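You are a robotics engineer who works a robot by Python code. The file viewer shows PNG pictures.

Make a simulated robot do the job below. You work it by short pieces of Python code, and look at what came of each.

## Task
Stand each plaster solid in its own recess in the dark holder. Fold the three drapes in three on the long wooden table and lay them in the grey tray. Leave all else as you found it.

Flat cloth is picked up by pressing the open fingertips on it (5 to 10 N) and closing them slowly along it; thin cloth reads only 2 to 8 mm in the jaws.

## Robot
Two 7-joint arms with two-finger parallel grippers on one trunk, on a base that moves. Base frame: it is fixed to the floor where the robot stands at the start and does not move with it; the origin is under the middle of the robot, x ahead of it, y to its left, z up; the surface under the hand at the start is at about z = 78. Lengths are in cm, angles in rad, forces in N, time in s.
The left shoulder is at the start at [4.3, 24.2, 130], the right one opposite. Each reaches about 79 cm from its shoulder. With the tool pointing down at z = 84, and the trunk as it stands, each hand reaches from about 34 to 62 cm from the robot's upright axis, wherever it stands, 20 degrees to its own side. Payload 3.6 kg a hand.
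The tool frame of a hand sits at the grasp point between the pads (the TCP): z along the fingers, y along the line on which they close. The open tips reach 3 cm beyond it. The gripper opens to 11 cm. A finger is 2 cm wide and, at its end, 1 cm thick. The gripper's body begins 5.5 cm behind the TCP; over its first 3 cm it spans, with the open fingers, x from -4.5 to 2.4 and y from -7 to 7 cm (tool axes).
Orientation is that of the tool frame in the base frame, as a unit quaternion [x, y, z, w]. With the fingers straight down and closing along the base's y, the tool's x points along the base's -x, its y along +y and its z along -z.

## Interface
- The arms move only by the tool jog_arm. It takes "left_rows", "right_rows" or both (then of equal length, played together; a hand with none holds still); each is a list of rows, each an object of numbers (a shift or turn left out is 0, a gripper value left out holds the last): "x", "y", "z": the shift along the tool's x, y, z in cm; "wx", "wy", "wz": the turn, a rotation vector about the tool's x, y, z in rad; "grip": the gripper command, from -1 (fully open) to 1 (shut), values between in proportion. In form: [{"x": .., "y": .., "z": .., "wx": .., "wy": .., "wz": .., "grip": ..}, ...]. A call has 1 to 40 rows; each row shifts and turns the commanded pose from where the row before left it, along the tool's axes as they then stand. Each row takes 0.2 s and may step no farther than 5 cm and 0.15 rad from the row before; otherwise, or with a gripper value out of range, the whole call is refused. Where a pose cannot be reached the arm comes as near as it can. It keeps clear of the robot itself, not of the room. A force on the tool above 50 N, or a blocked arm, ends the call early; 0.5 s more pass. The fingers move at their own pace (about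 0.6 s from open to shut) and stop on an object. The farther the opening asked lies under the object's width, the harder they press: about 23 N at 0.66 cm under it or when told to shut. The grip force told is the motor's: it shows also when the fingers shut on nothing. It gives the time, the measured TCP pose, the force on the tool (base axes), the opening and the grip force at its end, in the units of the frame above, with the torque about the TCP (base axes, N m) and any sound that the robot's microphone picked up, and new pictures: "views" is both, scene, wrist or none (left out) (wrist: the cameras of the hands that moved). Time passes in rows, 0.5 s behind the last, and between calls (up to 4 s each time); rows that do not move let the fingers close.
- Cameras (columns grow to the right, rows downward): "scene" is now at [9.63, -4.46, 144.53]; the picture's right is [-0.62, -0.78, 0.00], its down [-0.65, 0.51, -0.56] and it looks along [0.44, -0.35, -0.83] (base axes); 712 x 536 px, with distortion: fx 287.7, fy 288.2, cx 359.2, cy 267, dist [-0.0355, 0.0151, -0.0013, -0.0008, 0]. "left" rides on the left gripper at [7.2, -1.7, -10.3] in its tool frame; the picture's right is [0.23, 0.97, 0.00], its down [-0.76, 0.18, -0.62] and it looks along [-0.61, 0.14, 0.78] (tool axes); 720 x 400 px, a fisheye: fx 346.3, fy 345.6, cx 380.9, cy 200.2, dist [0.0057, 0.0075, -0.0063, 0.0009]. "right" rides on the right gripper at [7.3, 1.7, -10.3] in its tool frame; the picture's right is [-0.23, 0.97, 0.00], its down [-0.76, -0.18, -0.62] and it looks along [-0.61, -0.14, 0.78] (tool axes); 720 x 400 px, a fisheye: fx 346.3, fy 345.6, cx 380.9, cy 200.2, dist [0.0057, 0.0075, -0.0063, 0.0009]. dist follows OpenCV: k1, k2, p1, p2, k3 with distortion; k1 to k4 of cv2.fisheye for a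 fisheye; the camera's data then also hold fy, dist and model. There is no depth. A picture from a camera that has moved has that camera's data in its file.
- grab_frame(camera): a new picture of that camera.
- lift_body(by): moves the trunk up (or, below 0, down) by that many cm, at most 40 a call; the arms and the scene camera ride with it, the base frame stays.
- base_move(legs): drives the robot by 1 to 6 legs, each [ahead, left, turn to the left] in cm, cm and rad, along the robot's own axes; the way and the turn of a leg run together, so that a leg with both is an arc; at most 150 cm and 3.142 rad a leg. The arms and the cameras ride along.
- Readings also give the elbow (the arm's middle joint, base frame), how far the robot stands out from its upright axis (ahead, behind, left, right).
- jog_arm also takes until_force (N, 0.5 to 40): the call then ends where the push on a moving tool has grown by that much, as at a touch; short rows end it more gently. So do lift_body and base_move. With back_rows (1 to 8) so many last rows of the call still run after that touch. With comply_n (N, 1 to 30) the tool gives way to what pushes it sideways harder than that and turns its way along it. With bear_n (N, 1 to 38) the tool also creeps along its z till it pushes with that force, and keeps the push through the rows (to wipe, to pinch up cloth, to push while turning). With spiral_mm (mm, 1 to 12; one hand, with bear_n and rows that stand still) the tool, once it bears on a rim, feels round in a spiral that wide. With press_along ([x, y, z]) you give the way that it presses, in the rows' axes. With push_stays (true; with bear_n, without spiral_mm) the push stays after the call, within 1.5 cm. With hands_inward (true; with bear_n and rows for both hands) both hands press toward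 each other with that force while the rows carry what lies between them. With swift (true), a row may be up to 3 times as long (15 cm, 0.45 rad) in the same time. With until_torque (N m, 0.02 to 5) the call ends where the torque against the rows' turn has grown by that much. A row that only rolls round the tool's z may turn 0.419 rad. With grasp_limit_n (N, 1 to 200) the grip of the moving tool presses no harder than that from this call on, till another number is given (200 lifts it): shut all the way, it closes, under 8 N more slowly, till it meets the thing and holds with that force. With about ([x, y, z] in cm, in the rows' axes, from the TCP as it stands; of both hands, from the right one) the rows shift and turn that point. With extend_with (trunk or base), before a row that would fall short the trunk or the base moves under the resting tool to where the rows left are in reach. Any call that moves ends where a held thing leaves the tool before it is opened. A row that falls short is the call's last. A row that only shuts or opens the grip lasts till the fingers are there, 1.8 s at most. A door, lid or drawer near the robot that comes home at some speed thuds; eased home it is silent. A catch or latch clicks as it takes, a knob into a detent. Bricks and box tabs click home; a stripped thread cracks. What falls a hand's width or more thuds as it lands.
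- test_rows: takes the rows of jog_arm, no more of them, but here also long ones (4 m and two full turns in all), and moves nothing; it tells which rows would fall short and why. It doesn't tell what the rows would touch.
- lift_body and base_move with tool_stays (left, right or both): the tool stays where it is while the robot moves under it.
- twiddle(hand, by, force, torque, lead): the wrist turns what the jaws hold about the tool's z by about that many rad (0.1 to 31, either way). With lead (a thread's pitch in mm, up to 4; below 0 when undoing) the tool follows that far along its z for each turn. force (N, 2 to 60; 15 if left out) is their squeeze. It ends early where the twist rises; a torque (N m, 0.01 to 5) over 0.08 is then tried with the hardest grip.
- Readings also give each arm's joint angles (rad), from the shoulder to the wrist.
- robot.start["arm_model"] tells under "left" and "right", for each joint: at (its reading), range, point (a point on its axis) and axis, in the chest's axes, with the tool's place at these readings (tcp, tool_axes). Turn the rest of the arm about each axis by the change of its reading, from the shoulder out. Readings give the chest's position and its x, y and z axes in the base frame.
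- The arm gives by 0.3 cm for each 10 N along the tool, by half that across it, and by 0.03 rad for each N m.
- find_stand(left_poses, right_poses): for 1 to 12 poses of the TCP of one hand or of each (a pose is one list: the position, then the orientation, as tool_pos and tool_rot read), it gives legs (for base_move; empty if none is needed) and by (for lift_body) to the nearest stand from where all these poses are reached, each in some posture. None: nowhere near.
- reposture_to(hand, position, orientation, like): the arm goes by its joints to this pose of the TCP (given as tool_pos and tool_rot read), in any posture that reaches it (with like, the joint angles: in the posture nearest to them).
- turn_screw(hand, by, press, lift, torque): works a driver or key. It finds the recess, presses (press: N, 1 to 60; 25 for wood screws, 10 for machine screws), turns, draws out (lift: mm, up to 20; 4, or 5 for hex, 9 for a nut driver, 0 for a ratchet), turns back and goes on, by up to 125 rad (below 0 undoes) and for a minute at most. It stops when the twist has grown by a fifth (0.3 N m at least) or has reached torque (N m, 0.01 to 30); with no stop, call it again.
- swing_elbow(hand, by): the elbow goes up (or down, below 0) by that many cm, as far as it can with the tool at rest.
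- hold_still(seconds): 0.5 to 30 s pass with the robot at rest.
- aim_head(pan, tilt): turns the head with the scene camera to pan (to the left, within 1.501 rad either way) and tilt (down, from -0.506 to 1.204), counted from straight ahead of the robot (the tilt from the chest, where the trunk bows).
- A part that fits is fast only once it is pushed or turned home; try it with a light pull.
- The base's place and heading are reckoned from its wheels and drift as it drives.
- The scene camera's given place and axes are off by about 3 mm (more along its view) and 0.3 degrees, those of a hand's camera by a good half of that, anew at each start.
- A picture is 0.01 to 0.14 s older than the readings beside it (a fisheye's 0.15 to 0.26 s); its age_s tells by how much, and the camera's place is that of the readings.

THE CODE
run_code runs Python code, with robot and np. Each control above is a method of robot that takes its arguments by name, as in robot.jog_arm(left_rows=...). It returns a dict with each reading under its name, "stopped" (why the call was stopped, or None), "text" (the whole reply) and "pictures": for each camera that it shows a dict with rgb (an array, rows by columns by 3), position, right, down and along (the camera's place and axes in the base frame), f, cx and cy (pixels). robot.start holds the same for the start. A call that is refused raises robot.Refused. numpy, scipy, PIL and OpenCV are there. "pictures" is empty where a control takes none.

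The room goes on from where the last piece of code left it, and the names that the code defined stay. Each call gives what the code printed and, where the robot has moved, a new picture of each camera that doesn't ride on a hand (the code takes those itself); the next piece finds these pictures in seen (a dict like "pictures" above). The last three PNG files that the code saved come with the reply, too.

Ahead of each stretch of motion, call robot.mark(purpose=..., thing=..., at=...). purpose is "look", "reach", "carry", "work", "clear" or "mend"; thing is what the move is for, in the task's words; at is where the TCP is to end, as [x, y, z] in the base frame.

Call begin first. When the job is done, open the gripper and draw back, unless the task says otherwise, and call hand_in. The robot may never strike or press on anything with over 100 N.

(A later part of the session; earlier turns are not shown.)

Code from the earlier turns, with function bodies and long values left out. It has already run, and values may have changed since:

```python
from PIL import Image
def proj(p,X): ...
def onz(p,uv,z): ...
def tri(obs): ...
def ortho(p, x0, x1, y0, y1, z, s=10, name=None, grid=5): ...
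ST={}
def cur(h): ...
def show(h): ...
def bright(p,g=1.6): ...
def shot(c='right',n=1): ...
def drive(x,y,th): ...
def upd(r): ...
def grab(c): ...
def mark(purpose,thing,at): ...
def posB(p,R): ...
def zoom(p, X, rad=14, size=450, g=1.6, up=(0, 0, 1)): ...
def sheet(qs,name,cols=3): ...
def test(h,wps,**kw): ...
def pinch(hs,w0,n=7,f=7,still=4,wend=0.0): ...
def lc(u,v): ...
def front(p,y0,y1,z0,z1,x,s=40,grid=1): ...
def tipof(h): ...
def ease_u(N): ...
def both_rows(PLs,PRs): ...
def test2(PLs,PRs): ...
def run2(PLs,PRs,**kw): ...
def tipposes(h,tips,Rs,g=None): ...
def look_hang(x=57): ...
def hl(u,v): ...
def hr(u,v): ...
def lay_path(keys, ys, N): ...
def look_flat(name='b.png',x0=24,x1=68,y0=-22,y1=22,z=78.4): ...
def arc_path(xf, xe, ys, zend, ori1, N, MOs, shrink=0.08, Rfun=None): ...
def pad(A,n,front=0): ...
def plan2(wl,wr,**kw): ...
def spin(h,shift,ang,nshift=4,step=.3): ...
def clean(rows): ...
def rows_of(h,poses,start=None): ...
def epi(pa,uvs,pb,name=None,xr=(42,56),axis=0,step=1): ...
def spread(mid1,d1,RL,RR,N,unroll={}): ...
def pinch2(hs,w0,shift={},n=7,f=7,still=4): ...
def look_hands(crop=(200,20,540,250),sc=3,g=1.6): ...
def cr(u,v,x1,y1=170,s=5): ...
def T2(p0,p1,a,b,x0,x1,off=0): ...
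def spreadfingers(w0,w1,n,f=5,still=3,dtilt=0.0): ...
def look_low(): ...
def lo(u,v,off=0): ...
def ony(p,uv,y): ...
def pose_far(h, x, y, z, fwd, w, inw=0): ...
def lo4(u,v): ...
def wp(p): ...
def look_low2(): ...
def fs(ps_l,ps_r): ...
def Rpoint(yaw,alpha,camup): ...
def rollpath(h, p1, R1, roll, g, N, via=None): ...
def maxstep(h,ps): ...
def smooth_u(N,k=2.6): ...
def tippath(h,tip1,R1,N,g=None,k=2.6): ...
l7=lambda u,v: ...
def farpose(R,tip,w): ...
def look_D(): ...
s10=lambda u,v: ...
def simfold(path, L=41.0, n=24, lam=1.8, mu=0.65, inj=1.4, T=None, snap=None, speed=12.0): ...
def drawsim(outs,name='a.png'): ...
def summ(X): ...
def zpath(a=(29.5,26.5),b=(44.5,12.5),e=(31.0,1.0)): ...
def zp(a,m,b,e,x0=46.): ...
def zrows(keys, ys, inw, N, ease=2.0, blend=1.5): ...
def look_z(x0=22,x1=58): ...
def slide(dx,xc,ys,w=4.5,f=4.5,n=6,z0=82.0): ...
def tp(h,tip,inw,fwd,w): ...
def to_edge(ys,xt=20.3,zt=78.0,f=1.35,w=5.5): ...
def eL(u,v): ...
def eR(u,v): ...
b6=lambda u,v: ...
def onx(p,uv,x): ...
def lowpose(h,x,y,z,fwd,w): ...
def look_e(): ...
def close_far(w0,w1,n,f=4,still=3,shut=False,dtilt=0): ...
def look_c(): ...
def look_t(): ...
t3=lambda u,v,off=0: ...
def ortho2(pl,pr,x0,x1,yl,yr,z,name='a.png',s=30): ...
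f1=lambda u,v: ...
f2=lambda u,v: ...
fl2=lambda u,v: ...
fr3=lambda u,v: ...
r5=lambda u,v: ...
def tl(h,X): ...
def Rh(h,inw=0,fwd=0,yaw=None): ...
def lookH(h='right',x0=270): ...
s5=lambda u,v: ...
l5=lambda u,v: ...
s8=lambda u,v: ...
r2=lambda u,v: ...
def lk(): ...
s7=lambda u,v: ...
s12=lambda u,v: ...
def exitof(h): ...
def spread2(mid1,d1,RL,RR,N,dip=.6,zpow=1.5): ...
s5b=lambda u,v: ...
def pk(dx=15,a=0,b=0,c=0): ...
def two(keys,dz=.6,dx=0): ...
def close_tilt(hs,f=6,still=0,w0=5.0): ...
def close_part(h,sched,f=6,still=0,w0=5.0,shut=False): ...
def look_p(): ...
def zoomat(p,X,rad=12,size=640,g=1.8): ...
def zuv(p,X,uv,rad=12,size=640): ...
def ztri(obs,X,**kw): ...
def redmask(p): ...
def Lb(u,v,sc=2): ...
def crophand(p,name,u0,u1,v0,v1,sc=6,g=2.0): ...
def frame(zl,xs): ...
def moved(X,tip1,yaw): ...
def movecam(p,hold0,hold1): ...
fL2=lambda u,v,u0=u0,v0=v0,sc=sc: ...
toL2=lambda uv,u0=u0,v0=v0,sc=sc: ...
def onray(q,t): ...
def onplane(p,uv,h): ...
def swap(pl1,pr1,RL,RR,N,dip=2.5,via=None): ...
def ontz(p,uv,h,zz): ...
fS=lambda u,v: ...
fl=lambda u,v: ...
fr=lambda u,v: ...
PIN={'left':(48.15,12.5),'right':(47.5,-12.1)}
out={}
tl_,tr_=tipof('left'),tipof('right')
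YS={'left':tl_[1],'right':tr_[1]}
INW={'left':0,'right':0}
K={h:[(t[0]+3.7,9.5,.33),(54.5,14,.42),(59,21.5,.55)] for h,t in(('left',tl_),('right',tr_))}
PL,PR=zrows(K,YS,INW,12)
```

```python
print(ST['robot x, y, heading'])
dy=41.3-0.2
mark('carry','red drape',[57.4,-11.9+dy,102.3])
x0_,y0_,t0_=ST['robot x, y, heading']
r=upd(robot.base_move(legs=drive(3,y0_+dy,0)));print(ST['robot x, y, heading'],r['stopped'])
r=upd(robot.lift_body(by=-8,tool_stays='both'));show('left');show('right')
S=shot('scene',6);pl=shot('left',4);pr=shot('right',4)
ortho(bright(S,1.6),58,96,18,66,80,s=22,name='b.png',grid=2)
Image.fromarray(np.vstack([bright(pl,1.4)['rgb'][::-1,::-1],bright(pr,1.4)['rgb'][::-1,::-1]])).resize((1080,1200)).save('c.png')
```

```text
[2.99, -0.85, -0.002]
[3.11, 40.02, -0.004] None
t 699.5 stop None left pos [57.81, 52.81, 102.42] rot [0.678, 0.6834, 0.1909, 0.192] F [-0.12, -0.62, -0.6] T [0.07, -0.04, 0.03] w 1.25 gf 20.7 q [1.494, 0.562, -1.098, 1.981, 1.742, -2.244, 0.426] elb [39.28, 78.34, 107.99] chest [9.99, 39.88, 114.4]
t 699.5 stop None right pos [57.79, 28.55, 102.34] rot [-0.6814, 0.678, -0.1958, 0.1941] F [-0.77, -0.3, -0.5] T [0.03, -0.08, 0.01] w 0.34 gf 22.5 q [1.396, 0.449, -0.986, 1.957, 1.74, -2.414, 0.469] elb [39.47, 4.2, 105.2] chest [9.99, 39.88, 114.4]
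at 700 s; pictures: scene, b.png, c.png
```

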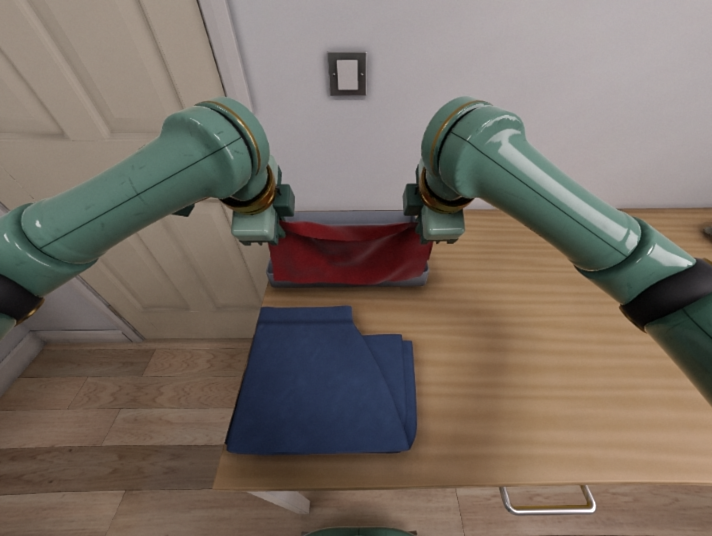

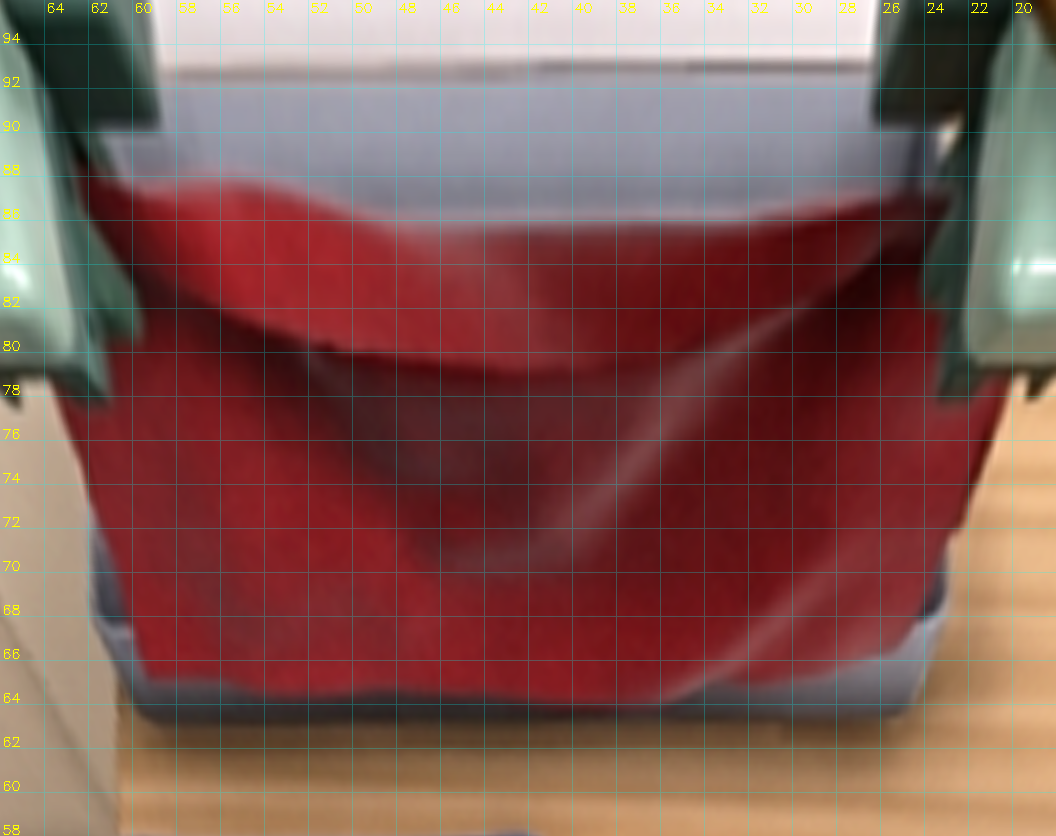

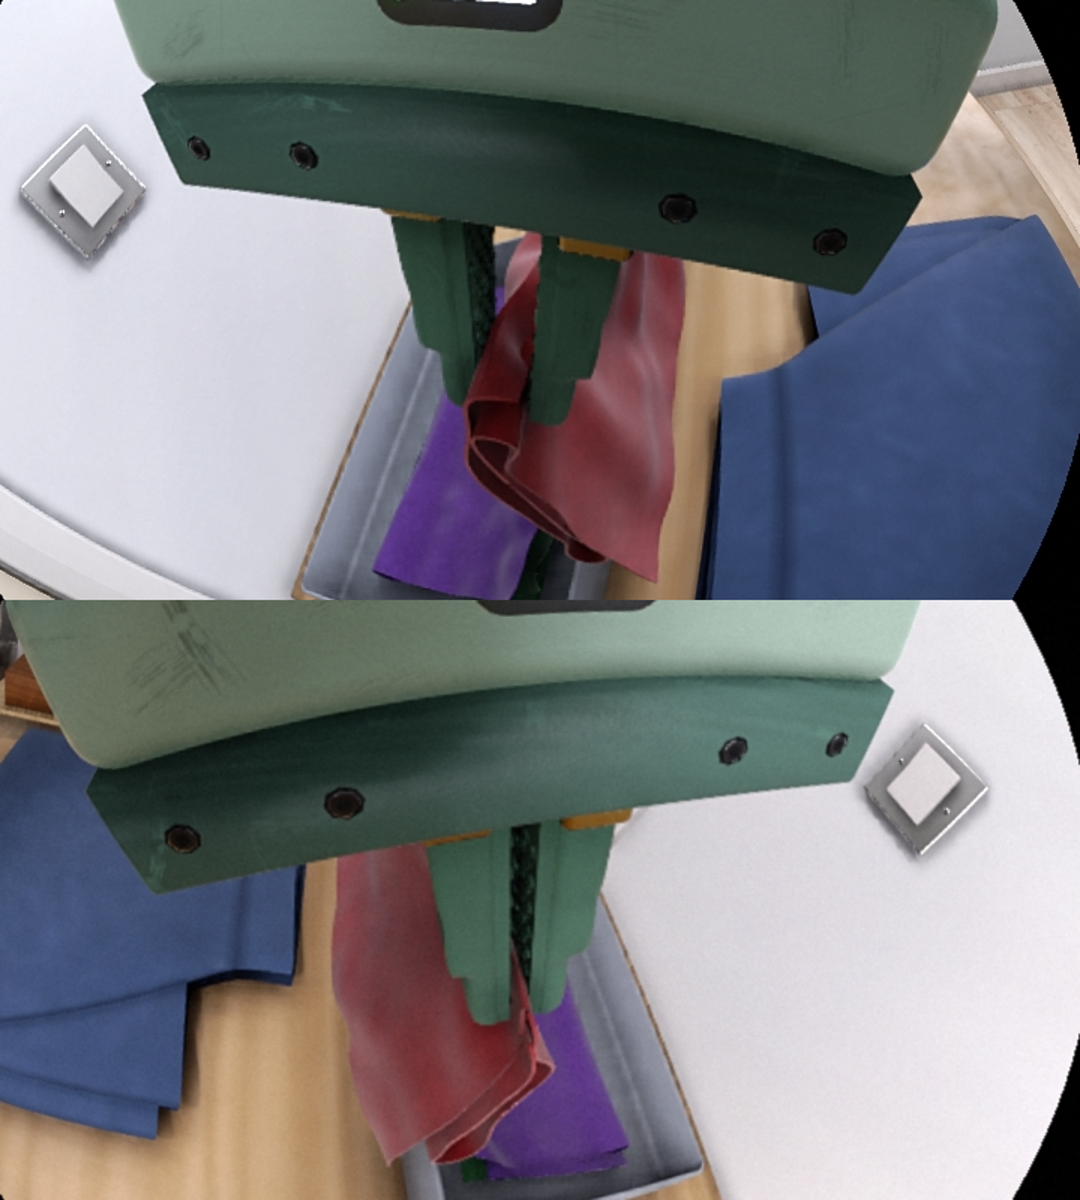

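```python
ortho2(bright(pl,.8),bright(pr,.85),62,92,(44,62),(21,39),79.7,s=30)
c15=lambda u,v:(719-((u+.5)/1.5-.5),399-((v%600+.5)/1.5-.5))
print('rim far left',onz(pl,c15(303,590),83.2).round(1),'far right',onz(pr,c15(702,1168),83.2).round(1))
print('purple far left',onz(pl,c15(375,572),79.7).round(1),'far right',onz(pr,c15(627,1150),79.7).round(1),'near right',onz(pr,c15(487,1178),79.7).round(1))
print('free corner L',tri([(pl,c15(657,581)),(S,proj(S,[65.1,59.2,80])[0])]))
print('free corner R',tri([(pr,c15(388,1165)),(S,proj(S,[66.3,25.2,80])[0])]))
print('fold L',ony(pl,c15(592,563),55.6).round(1),'fold R',ony(pr,c15(440,1164),25.8).round(1),tipof('left'),tipof('right'))
```

```text
rim far left [[87.2 60.5 83.2]] far right [[87.6 23.2 83.2]]
purple far left [[83.5 56.9 79.7]] far right [[83.4 26.7 79.7]] near right [[69.7 26.3 79.7]]
free corner L (array([57.969, 56.051, 88.076]), [array([-0.1, -0.1]), array([ 0.1, -0. ])])
free corner R (array([60.886, 26.664, 85.587]), [array([-2.9,  3.1]), array([1.1, 1.2])])
fold L [60.7 55.6 89.1] fold R [62.2 25.8 88.2] [59.374 52.812 99.86 ] [59.38  28.547 99.796]
at 700 s; pictures: a.png
```

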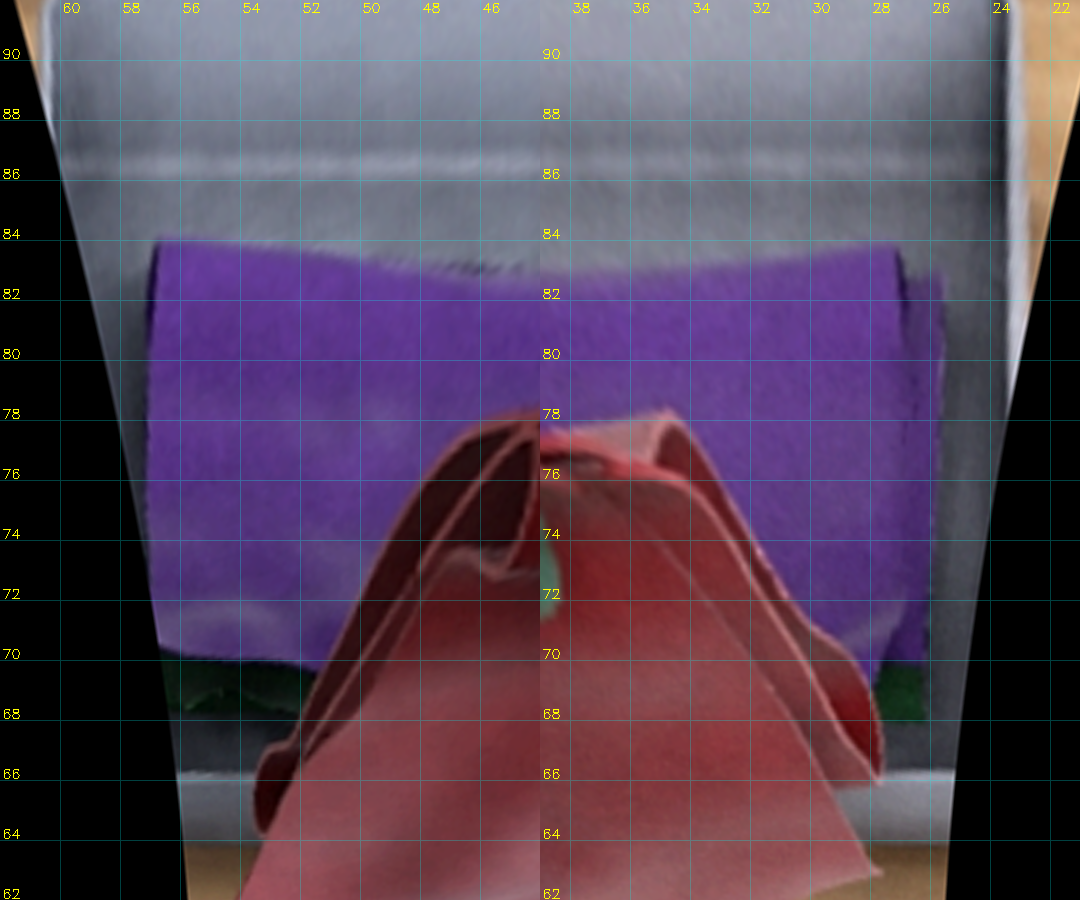

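```python
YS={'left':53.45,'right':29.15};INW={'left':0,'right':0}
K={'left':[(74,21.2,.8),(83.7,18,.9),(84.0,14.7,.9),(78.8,12.2,.7),(76.8,10.3,.6)],'right':[(73.5,21.3,.8),(82.7,18.6,.9),(83.0,15.6,.9),(78.3,12.8,.7),(76.6,10.6,.6)]}
PL,PR=zrows(K,YS,INW,20)
print(maxstep('left',PL),maxstep('right',PR))
if test2(PL,PR):
    mark('carry','red drape',PR[-1][0])
    run2(PL,PR)
    S,pl,pr=look_t();ortho2(pl,pr,62,90,(41,60),(23,42),80.3)
```

```text
(np.float64(0.06918976324911556), np.float64(1.9101794313529612)) (np.float64(0.06729536370713779), np.float64(1.8180075476195767))
20 rows: every row is in reach
t 704.1 stop None left pos [75.11, 53.42, 90.96] rot [0.6761, 0.675, 0.2079, 0.2098] F [-0.34, -0.45, -0.3] T [0.06, -0.04, 0.05] w 1.25 gf 20.5 q [1.351, 0.274, -1.028, 1.126, 1.089, -1.532, -0.405] elb [40.78, 69.94, 103.09] chest [10.07, 39.87, 114.32]
t 704.1 stop None right pos [74.85, 29.17, 91.35] rot [-0.6772, 0.6744, -0.2079, 0.2079] F [-0.88, -0.22, -0.3] T [0.02, -0.14, 0.01] w 0.34 gf 22.8 q [1.326, 0.168, -0.946, 1.082, 1.014, -1.59, -0.403] elb [40.8, 12.67, 102.41] chest [10.07, 39.87, 114.32]
  >> left joints allow a turn about the tool's z of: [2.618, -4.189]
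  >> right joints allow a turn about the tool's z of: [4.014, -2.618]
at 704 s; pictures: scene, c.png, b.png, a.png
```

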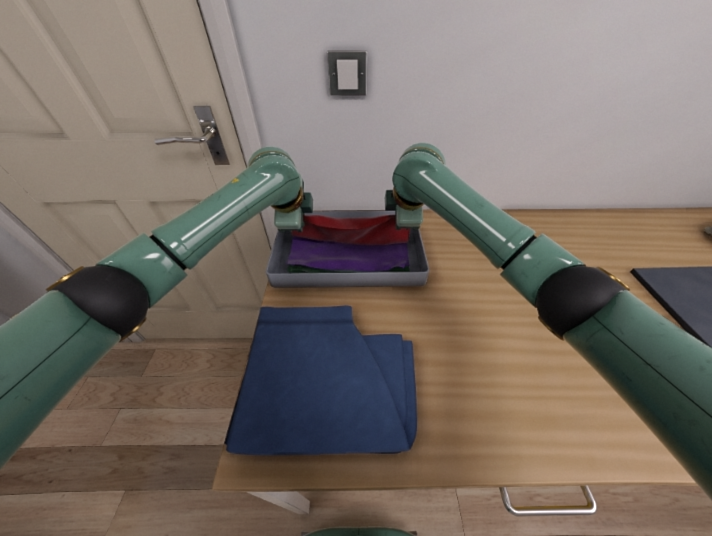

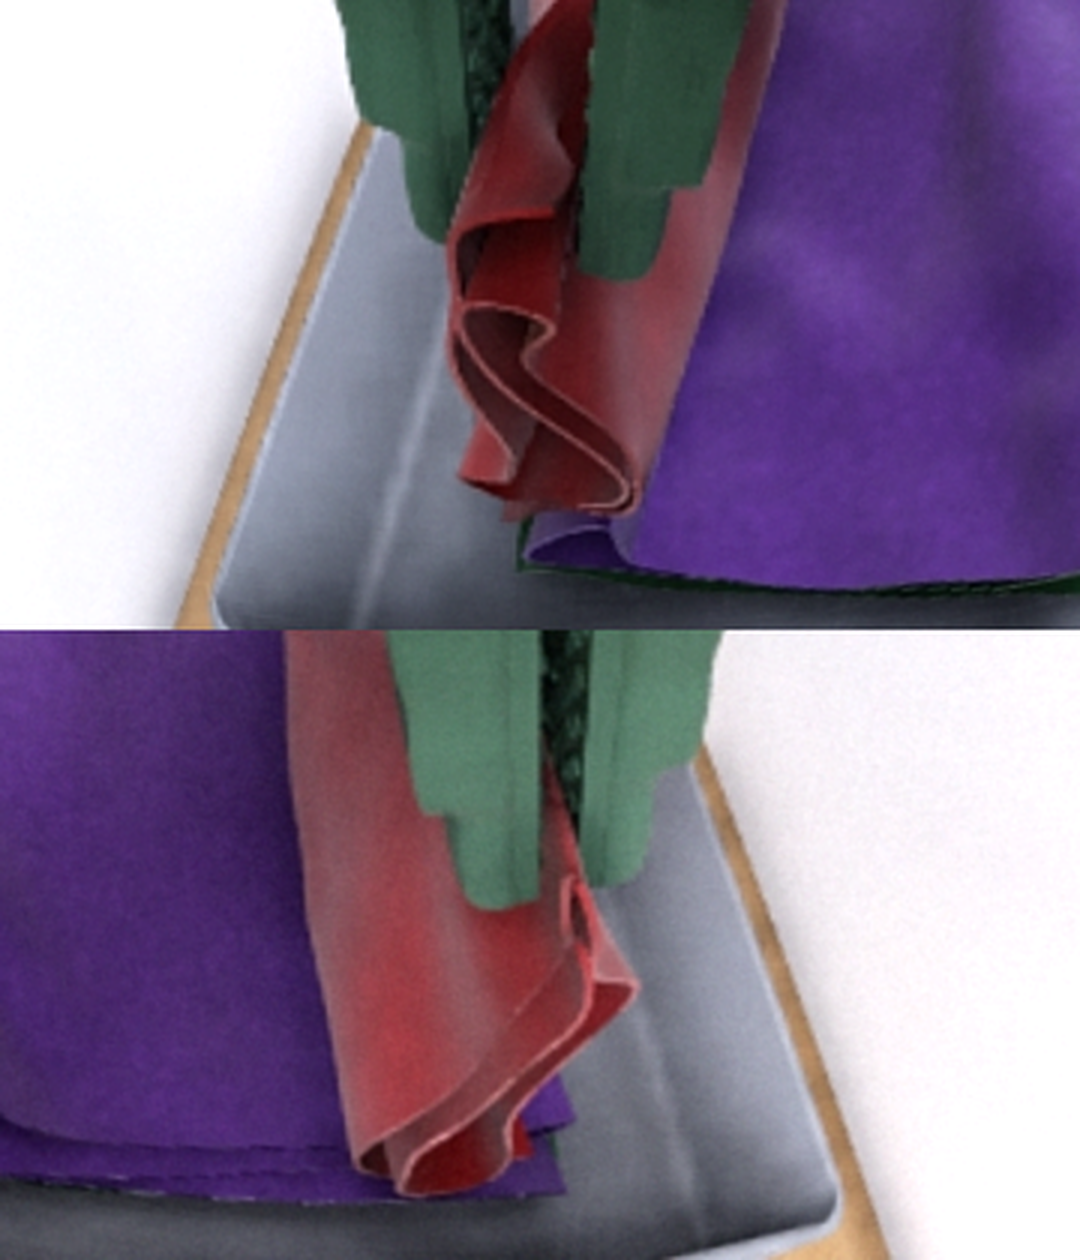

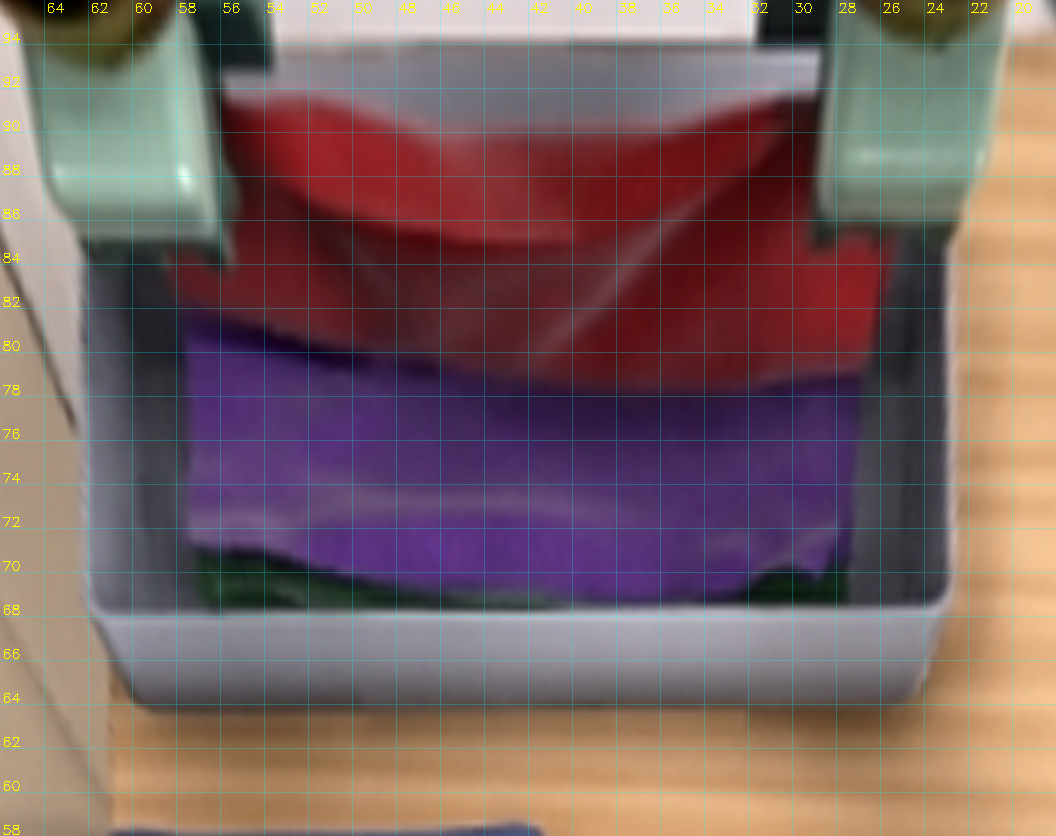

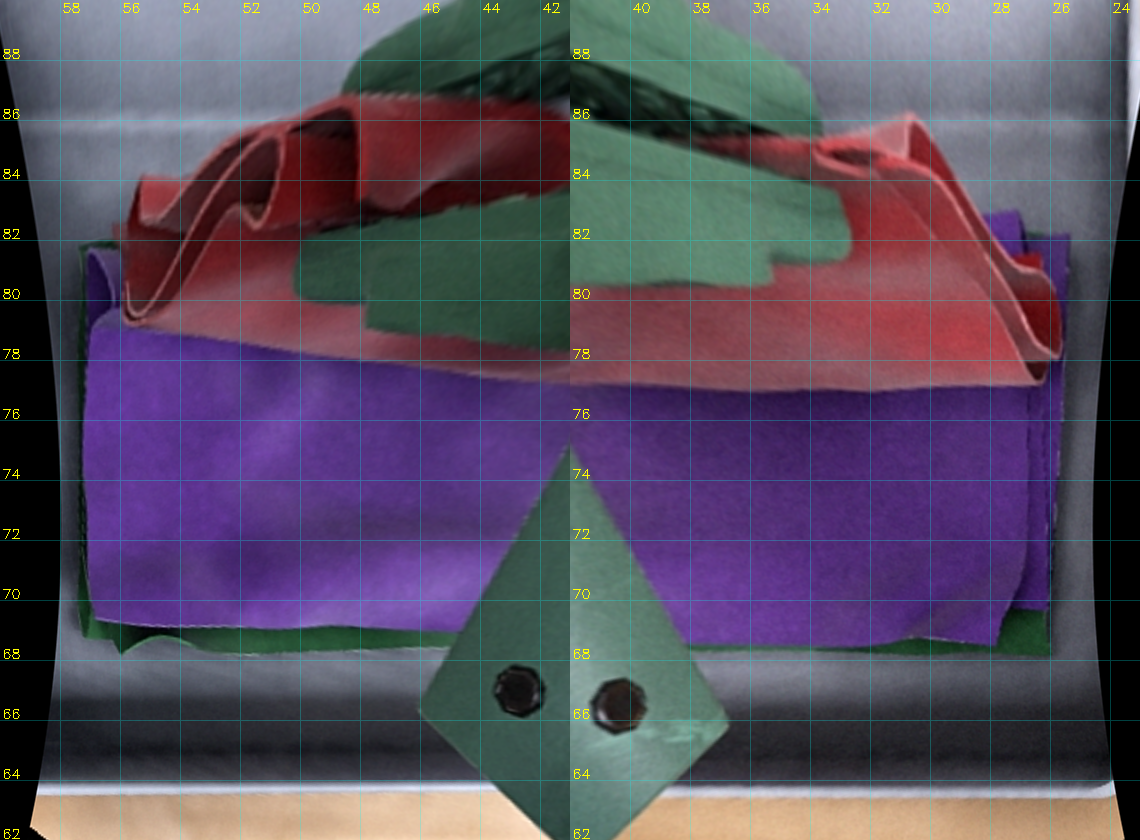

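```python
K={'left':[(74.6,6.8,.5),(73.3,4.3,.45),(72.7,3.4,.45)],'right':[(73.6,6.9,.5),(72.0,4.3,.45),(71.4,3.4,.45)]}
YS={'left':53.6,'right':29.2}
PL,PR=zrows(K,YS,INW,8)
if test2(PL,PR):
    mark('carry','red drape',PR[-1][0])
    run2(PL,PR)
    S,pl,pr=look_t();ortho2(pl,pr,62,90,(41,60),(23,42),80.5)
```

```text
8 rows: every row is in reach
t 706.9 stop None left pos [71.41, 53.6, 84.42] rot [0.6904, 0.688, 0.1585, 0.1579] F [-0.54, -0.47, -0.3] T [0.07, -0.05, 0.04] w 1.25 gf 20.3 q [1.251, 0.288, -1.042, 1.148, 1.148, -1.585, -0.38] elb [39.5, 70.37, 100.29] chest [10.06, 39.87, 114.32]
t 706.9 stop None right pos [70.16, 29.19, 84.46] rot [-0.6874, 0.6909, -0.1591, 0.1577] F [-0.75, -0.4, -0.1] T [0.04, -0.13, 0.02] w 0.34 gf 22.6 q [1.196, 0.199, -0.956, 1.171, 1.07, -1.677, -0.328] elb [38.92, 11.78, 98.82] chest [10.06, 39.87, 114.32]
  >> left joints allow a turn about the tool's z of: [2.618, -4.014]
  >> right joints allow a turn about the tool's z of: [4.014, -2.793]
at 707 s; pictures: scene, c.png, b.png, a.png
```

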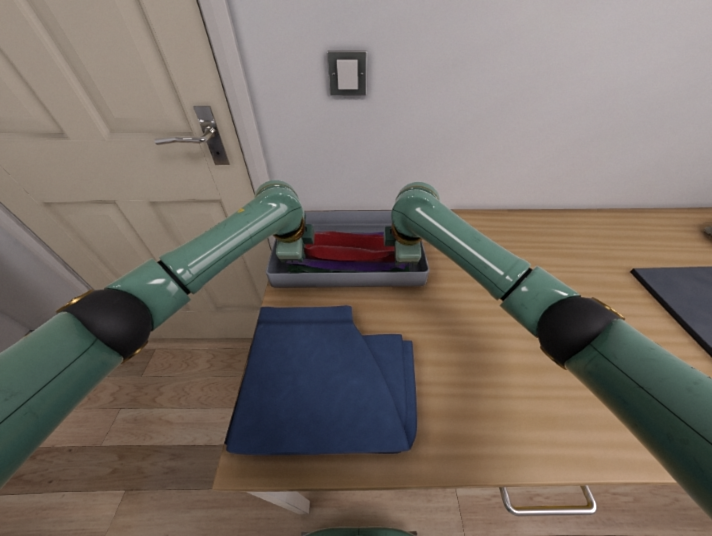

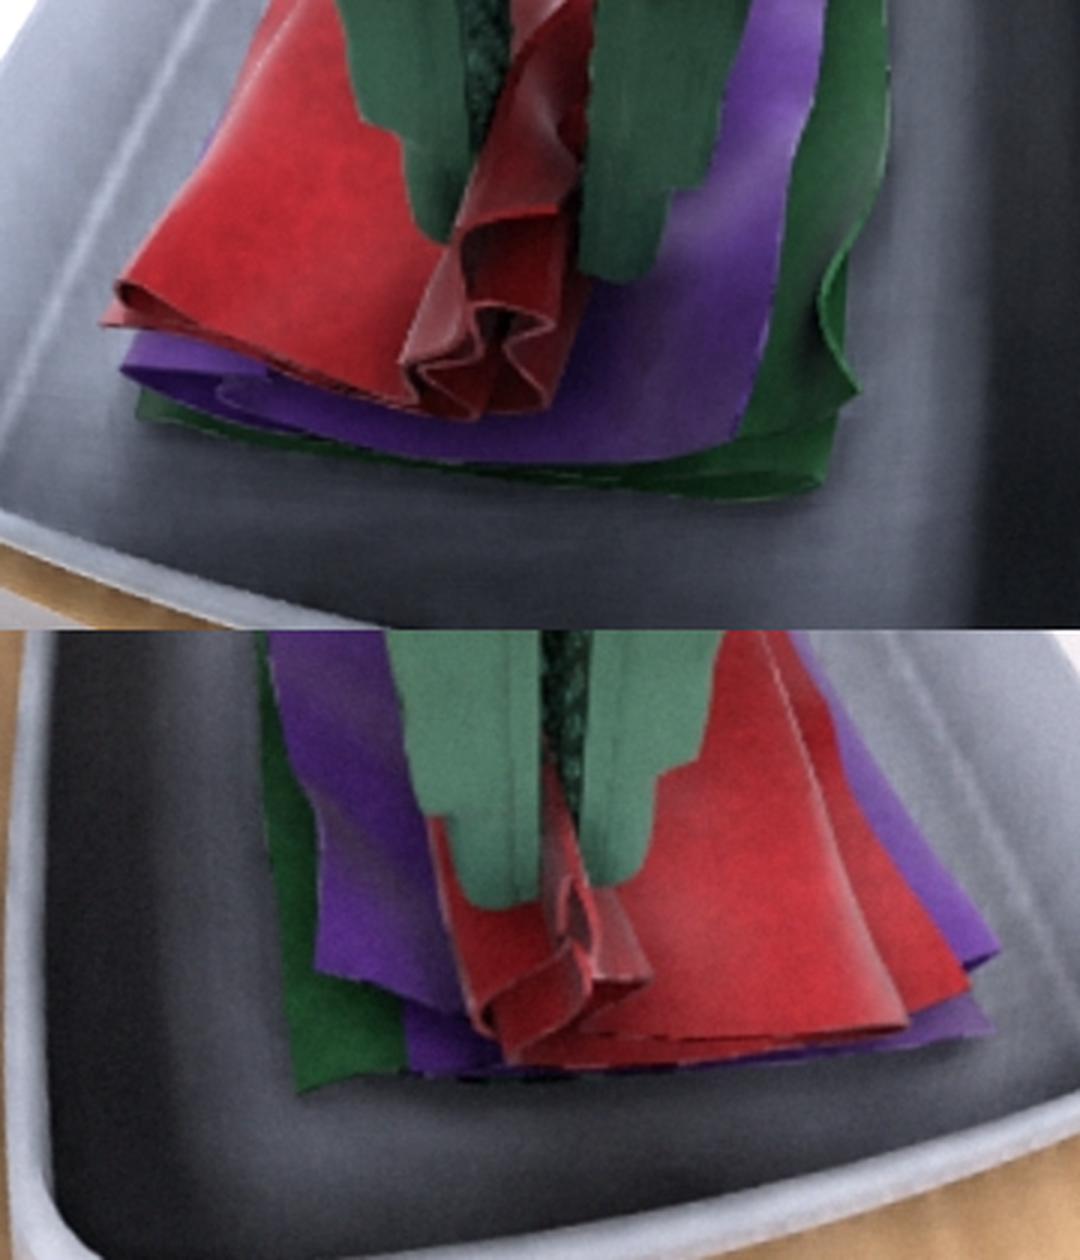

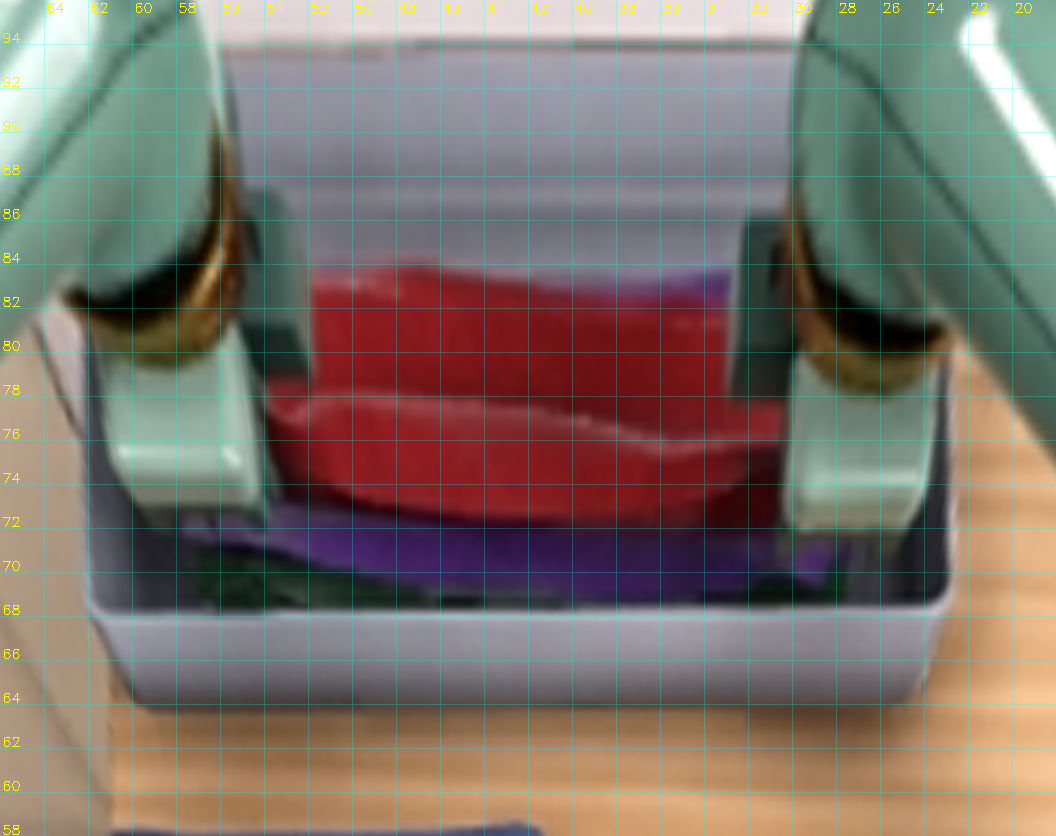

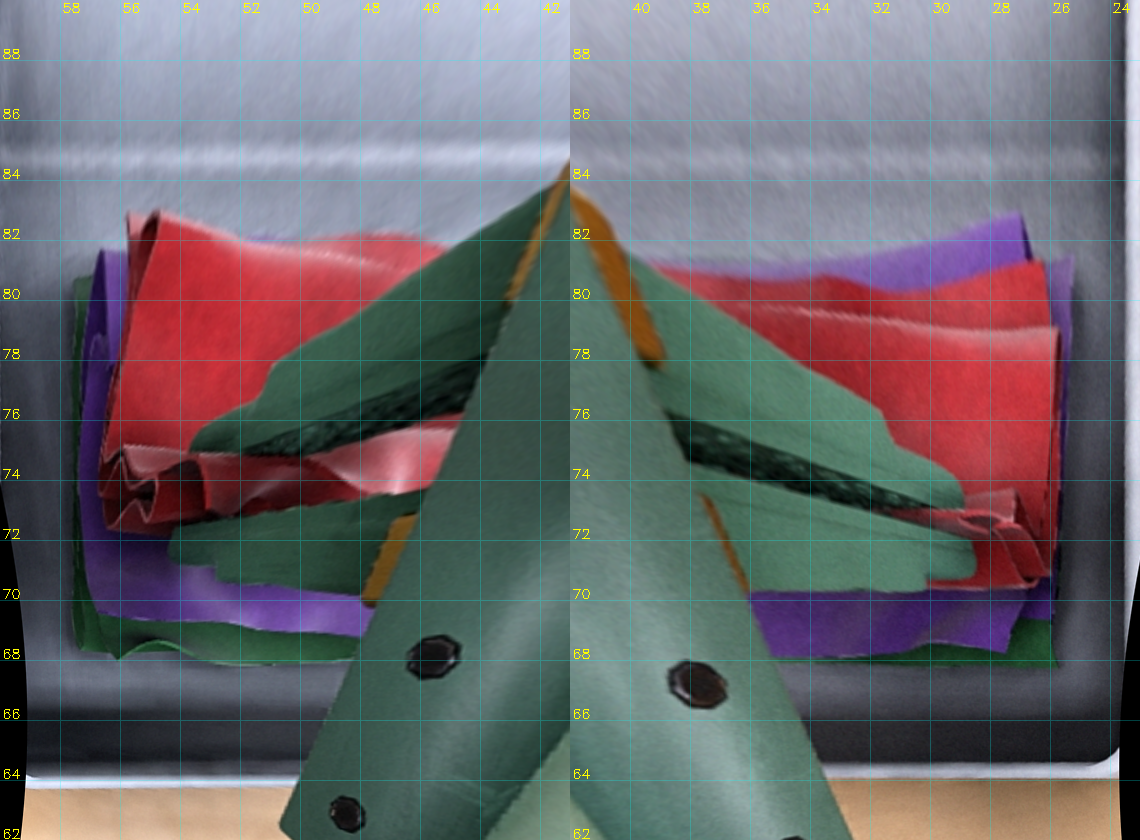

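```python
def simk(keys,L,surf=2.0,lam=1.8,mu=.6):
    o=simfold([(x,h-surf,f) for x,h,f in keys],L=L+1.4,n=9,lam=lam,mu=mu,inj=1.4,speed=8.)
    return [(round(X[-1,0],1),round(X[-1,1],1)) for X in o[:-1]]
old=[(83.0,15.6,.9),(78.3,12.8,.7),(76.6,10.6,.6),(73.6,6.9,.5),(72,4.3,.45),(71.4,3.4,.45)]
for lam in(1.5,2.2):
  for mu in(.4,.8):
    print('old',lam,mu,[float(a) for a,b in simk(old,11.4,lam=lam,mu=mu)])
    for new in([(81.8,14.2,.8),(80.3,11.8,.72),(78.2,8.8,.62),(75.3,5.9,.52),(72.6,3.9,.45),(71.8,3.3,.45)],[(81.8,14.2,.8),(80.8,11.8,.72),(78.8,8.8,.62),(75.8,5.9,.52),(73,3.9,.45),(71.8,3.3,.45)]):
        print('   new',[float(a) for a,b in simk(new,11.4,lam=lam,mu=mu)])
```

```text
old 1.5 0.4 [83.0, 79.8, 79.9, 79.9, 79.9, 79.9]
   new [81.8, 82.1, 82.0, 81.9, 83.1, 82.9]
   new [81.8, 81.9, 81.9, 81.8, 83.2, 82.8]
old 1.5 0.8 [83.0, 79.8, 79.9, 79.9, 79.9, 79.9]
   new [81.8, 82.1, 82.0, 81.9, 82.5, 83.0]
   new [81.8, 81.9, 81.9, 81.9, 81.7, 82.9]
old 2.2 0.4 [83.0, 80.0, 80.2, 80.2, 80.3, 80.5]
   new [81.8, 81.9, 81.7, 81.6, 83.4, 82.9]
   new [81.8, 81.8, 81.6, 81.6, 83.7, 82.9]
old 2.2 0.8 [83.0, 80.0, 80.1, 80.2, 80.2, 80.2]
   new [81.8, 81.9, 81.8, 81.7, 83.6, 82.9]
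   new [81.8, 81.8, 81.7, 81.7, 84.0, 82.9]
at 707 s; pictures: none, as the robot has not moved
```

```python
K={'left':[(76,6.8,.55),(80,10.3,.7),(82,12.7,.8)],'right':[(75,7,.55),(79.5,11.3,.7),(82,14.3,.8)]}
YS={'left':53.65,'right':29.3}
PL,PR=zrows(K,YS,INW,10)
if test2(PL,PR):
    mark('mend','red drape',PR[-1][0])
    run2(PL,PR)
    S,pl,pr=look_t();ortho2(pl,pr,62,90,(41,60),(23,42),80.5)
```

```text
10 rows: every row is in reach
t 709.2 stop None left pos [79.88, 53.69, 93.04] rot [0.6486, 0.6543, 0.2753, 0.2746] F [-0.27, -0.24, -0.7] T [0.02, -0.07, 0.02] w 1.25 gf 20.6 q [1.388, 0.225, -1.042, 0.983, 0.866, -1.258, -0.489] elb [41.36, 68.39, 104.0] chest [10.06, 39.88, 114.32]
t 709.2 stop None right pos [79.83, 29.31, 94.64] rot [-0.652, 0.6523, -0.274, 0.2725] F [-0.99, -0.13, -0.5] T [0.0, -0.09, 0.01] w 0.34 gf 23.7 q [1.4, 0.113, -0.967, 0.918, 0.819, -1.314, -0.504] elb [41.69, 14.38, 104.51] chest [10.06, 39.88, 114.32]
  >> left joints allow a turn about the tool's z of: [2.618, -4.189]
  >> right joints allow a turn about the tool's z of: [4.189, -2.618]
at 710 s; pictures: scene, c.png, b.png, a.png
```

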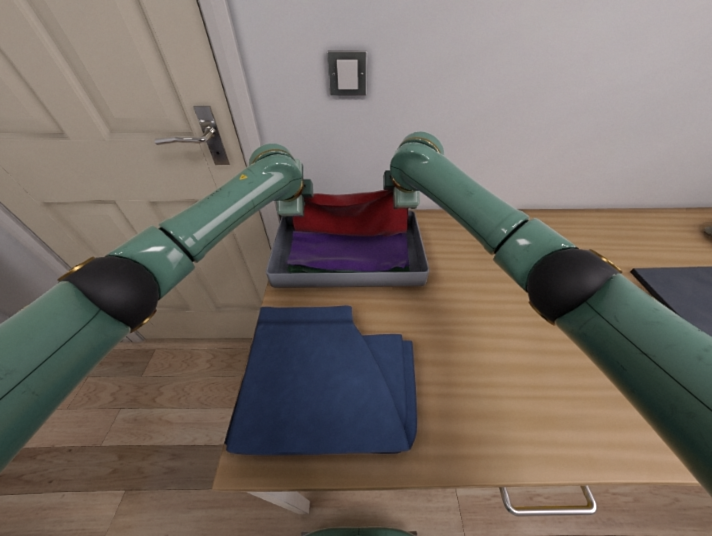

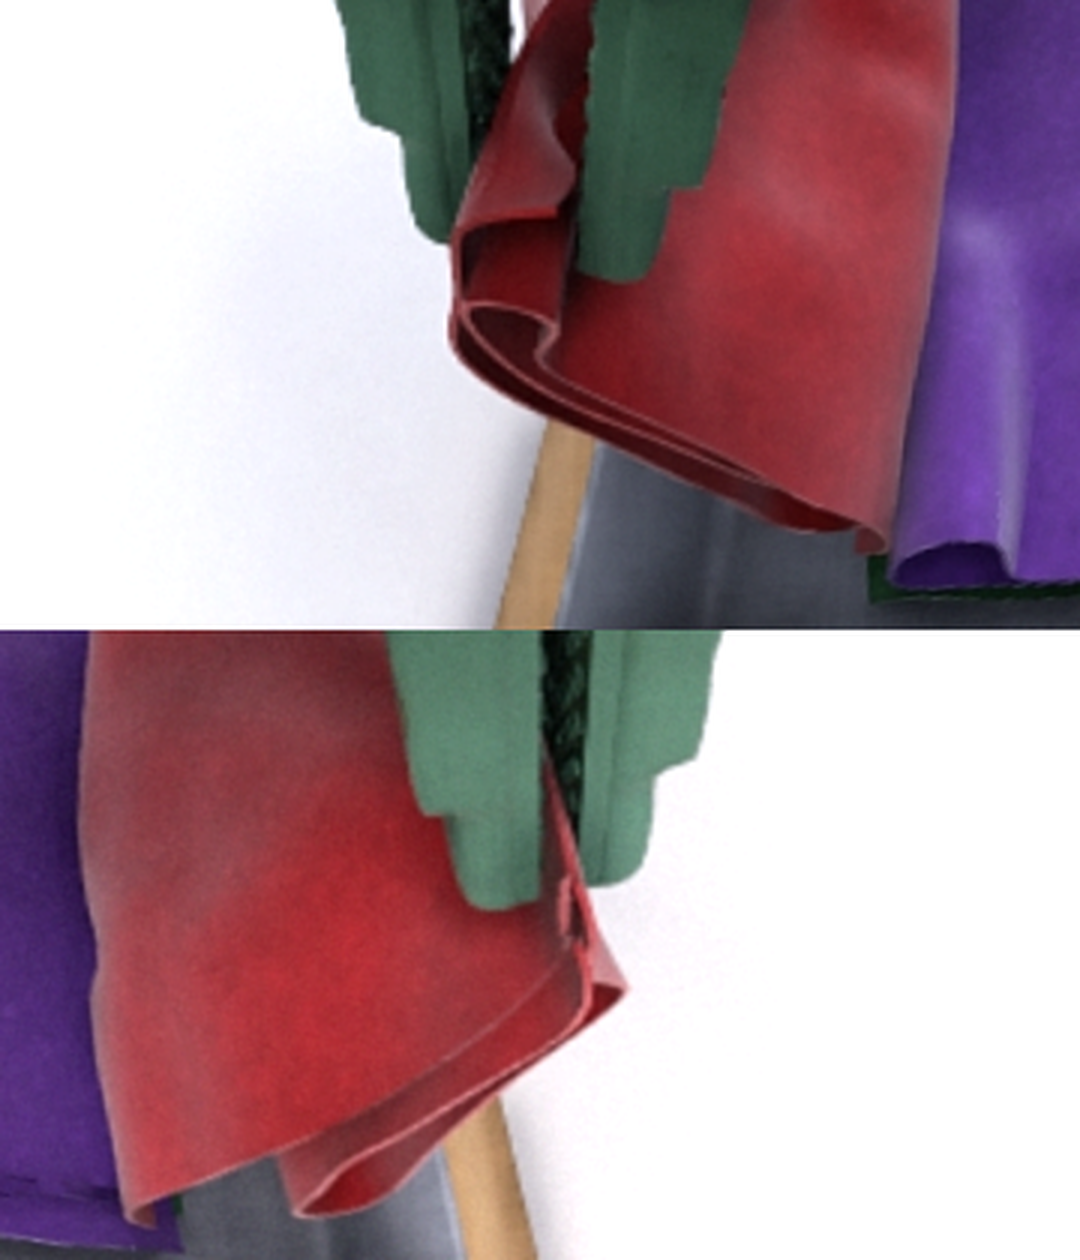

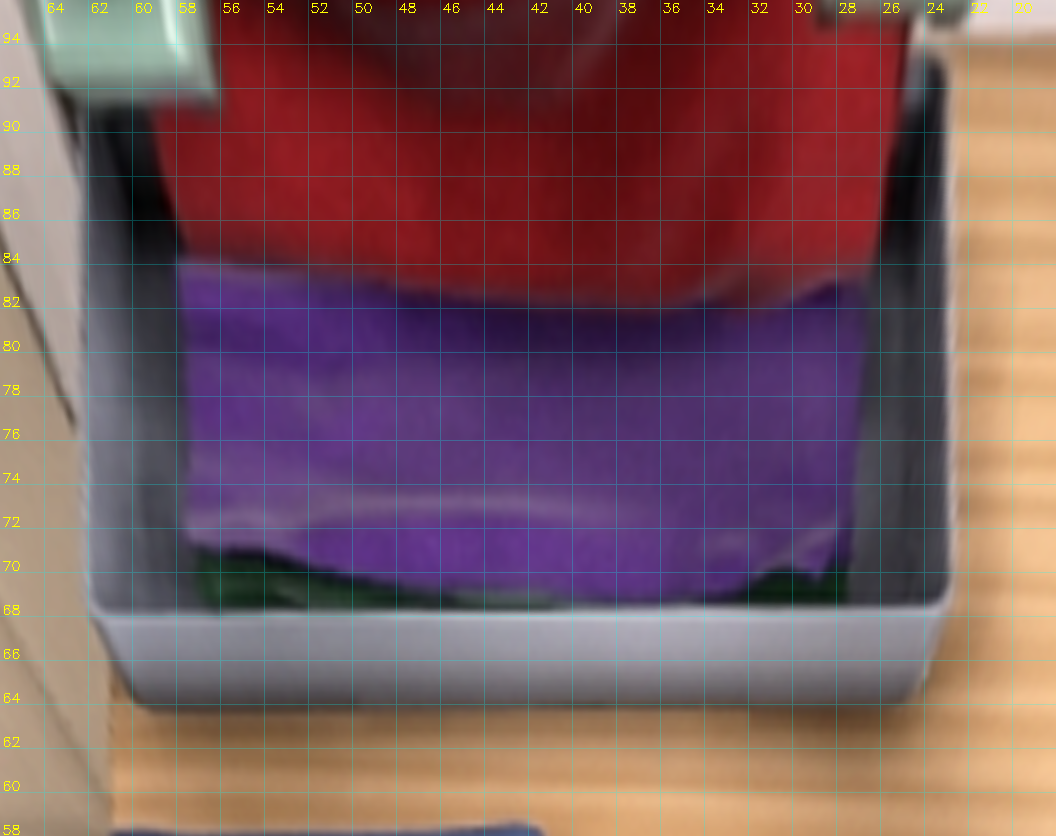

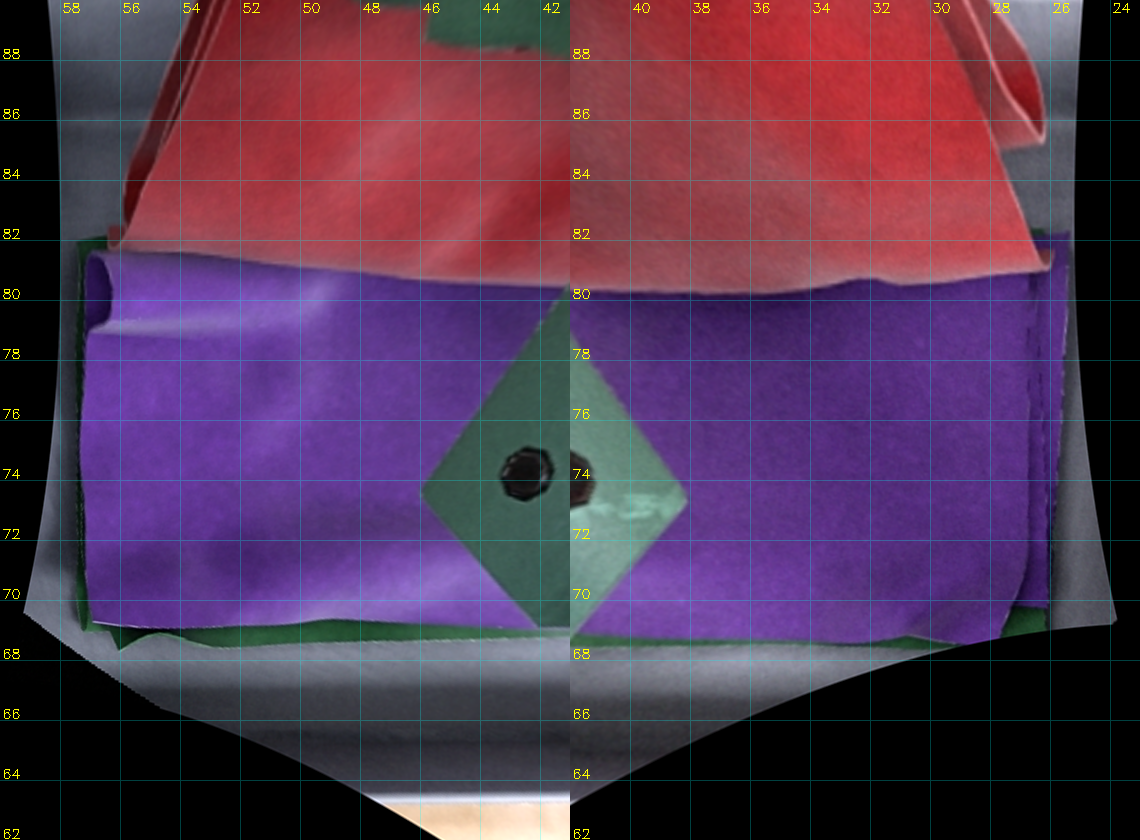

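```python
K={'left':[(80.4,10.9,.72),(78.4,8.4,.62),(75.6,5.8,.52),(73.2,3.9,.45),(72.2,3.3,.45)],'right':[(80.2,11.8,.72),(78.2,8.8,.62),(75.3,5.9,.52),(72.8,3.9,.45),(71.8,3.3,.45)]}
PL,PR=zrows(K,YS,INW,12)
if test2(PL,PR):
    mark('carry','red drape',PR[-1][0])
    run2(PL,PR)
    S,pl,pr=look_t();ortho2(pl,pr,62,90,(41,60),(23,42),80.5)
```

```text
12 rows: every row is in reach
t 712.6 stop None left pos [70.84, 53.72, 84.36] rot [0.692, 0.6865, 0.1595, 0.156] F [-0.44, -0.46, -0.5] T [0.06, -0.05, 0.03] w 1.25 gf 20.6 q [1.244, 0.307, -1.051, 1.189, 1.159, -1.597, -0.361] elb [39.31, 70.95, 100.19] chest [10.08, 39.86, 114.31]
t 712.6 stop None right pos [70.54, 29.23, 84.25] rot [-0.6901, 0.6876, -0.1578, 0.1616] F [-0.67, -0.29, -0.2] T [0.04, -0.13, 0.01] w 0.34 gf 23.3 q [1.201, 0.197, -0.962, 1.15, 1.066, -1.642, -0.356] elb [39.0, 11.81, 98.89] chest [10.08, 39.86, 114.31]
  >> left joints allow a turn about the tool's z of: [2.618, -4.014]
  >> right joints allow a turn about the tool's z of: [4.014, -2.793]
at 713 s; pictures: scene, c.png, b.png, a.png
```

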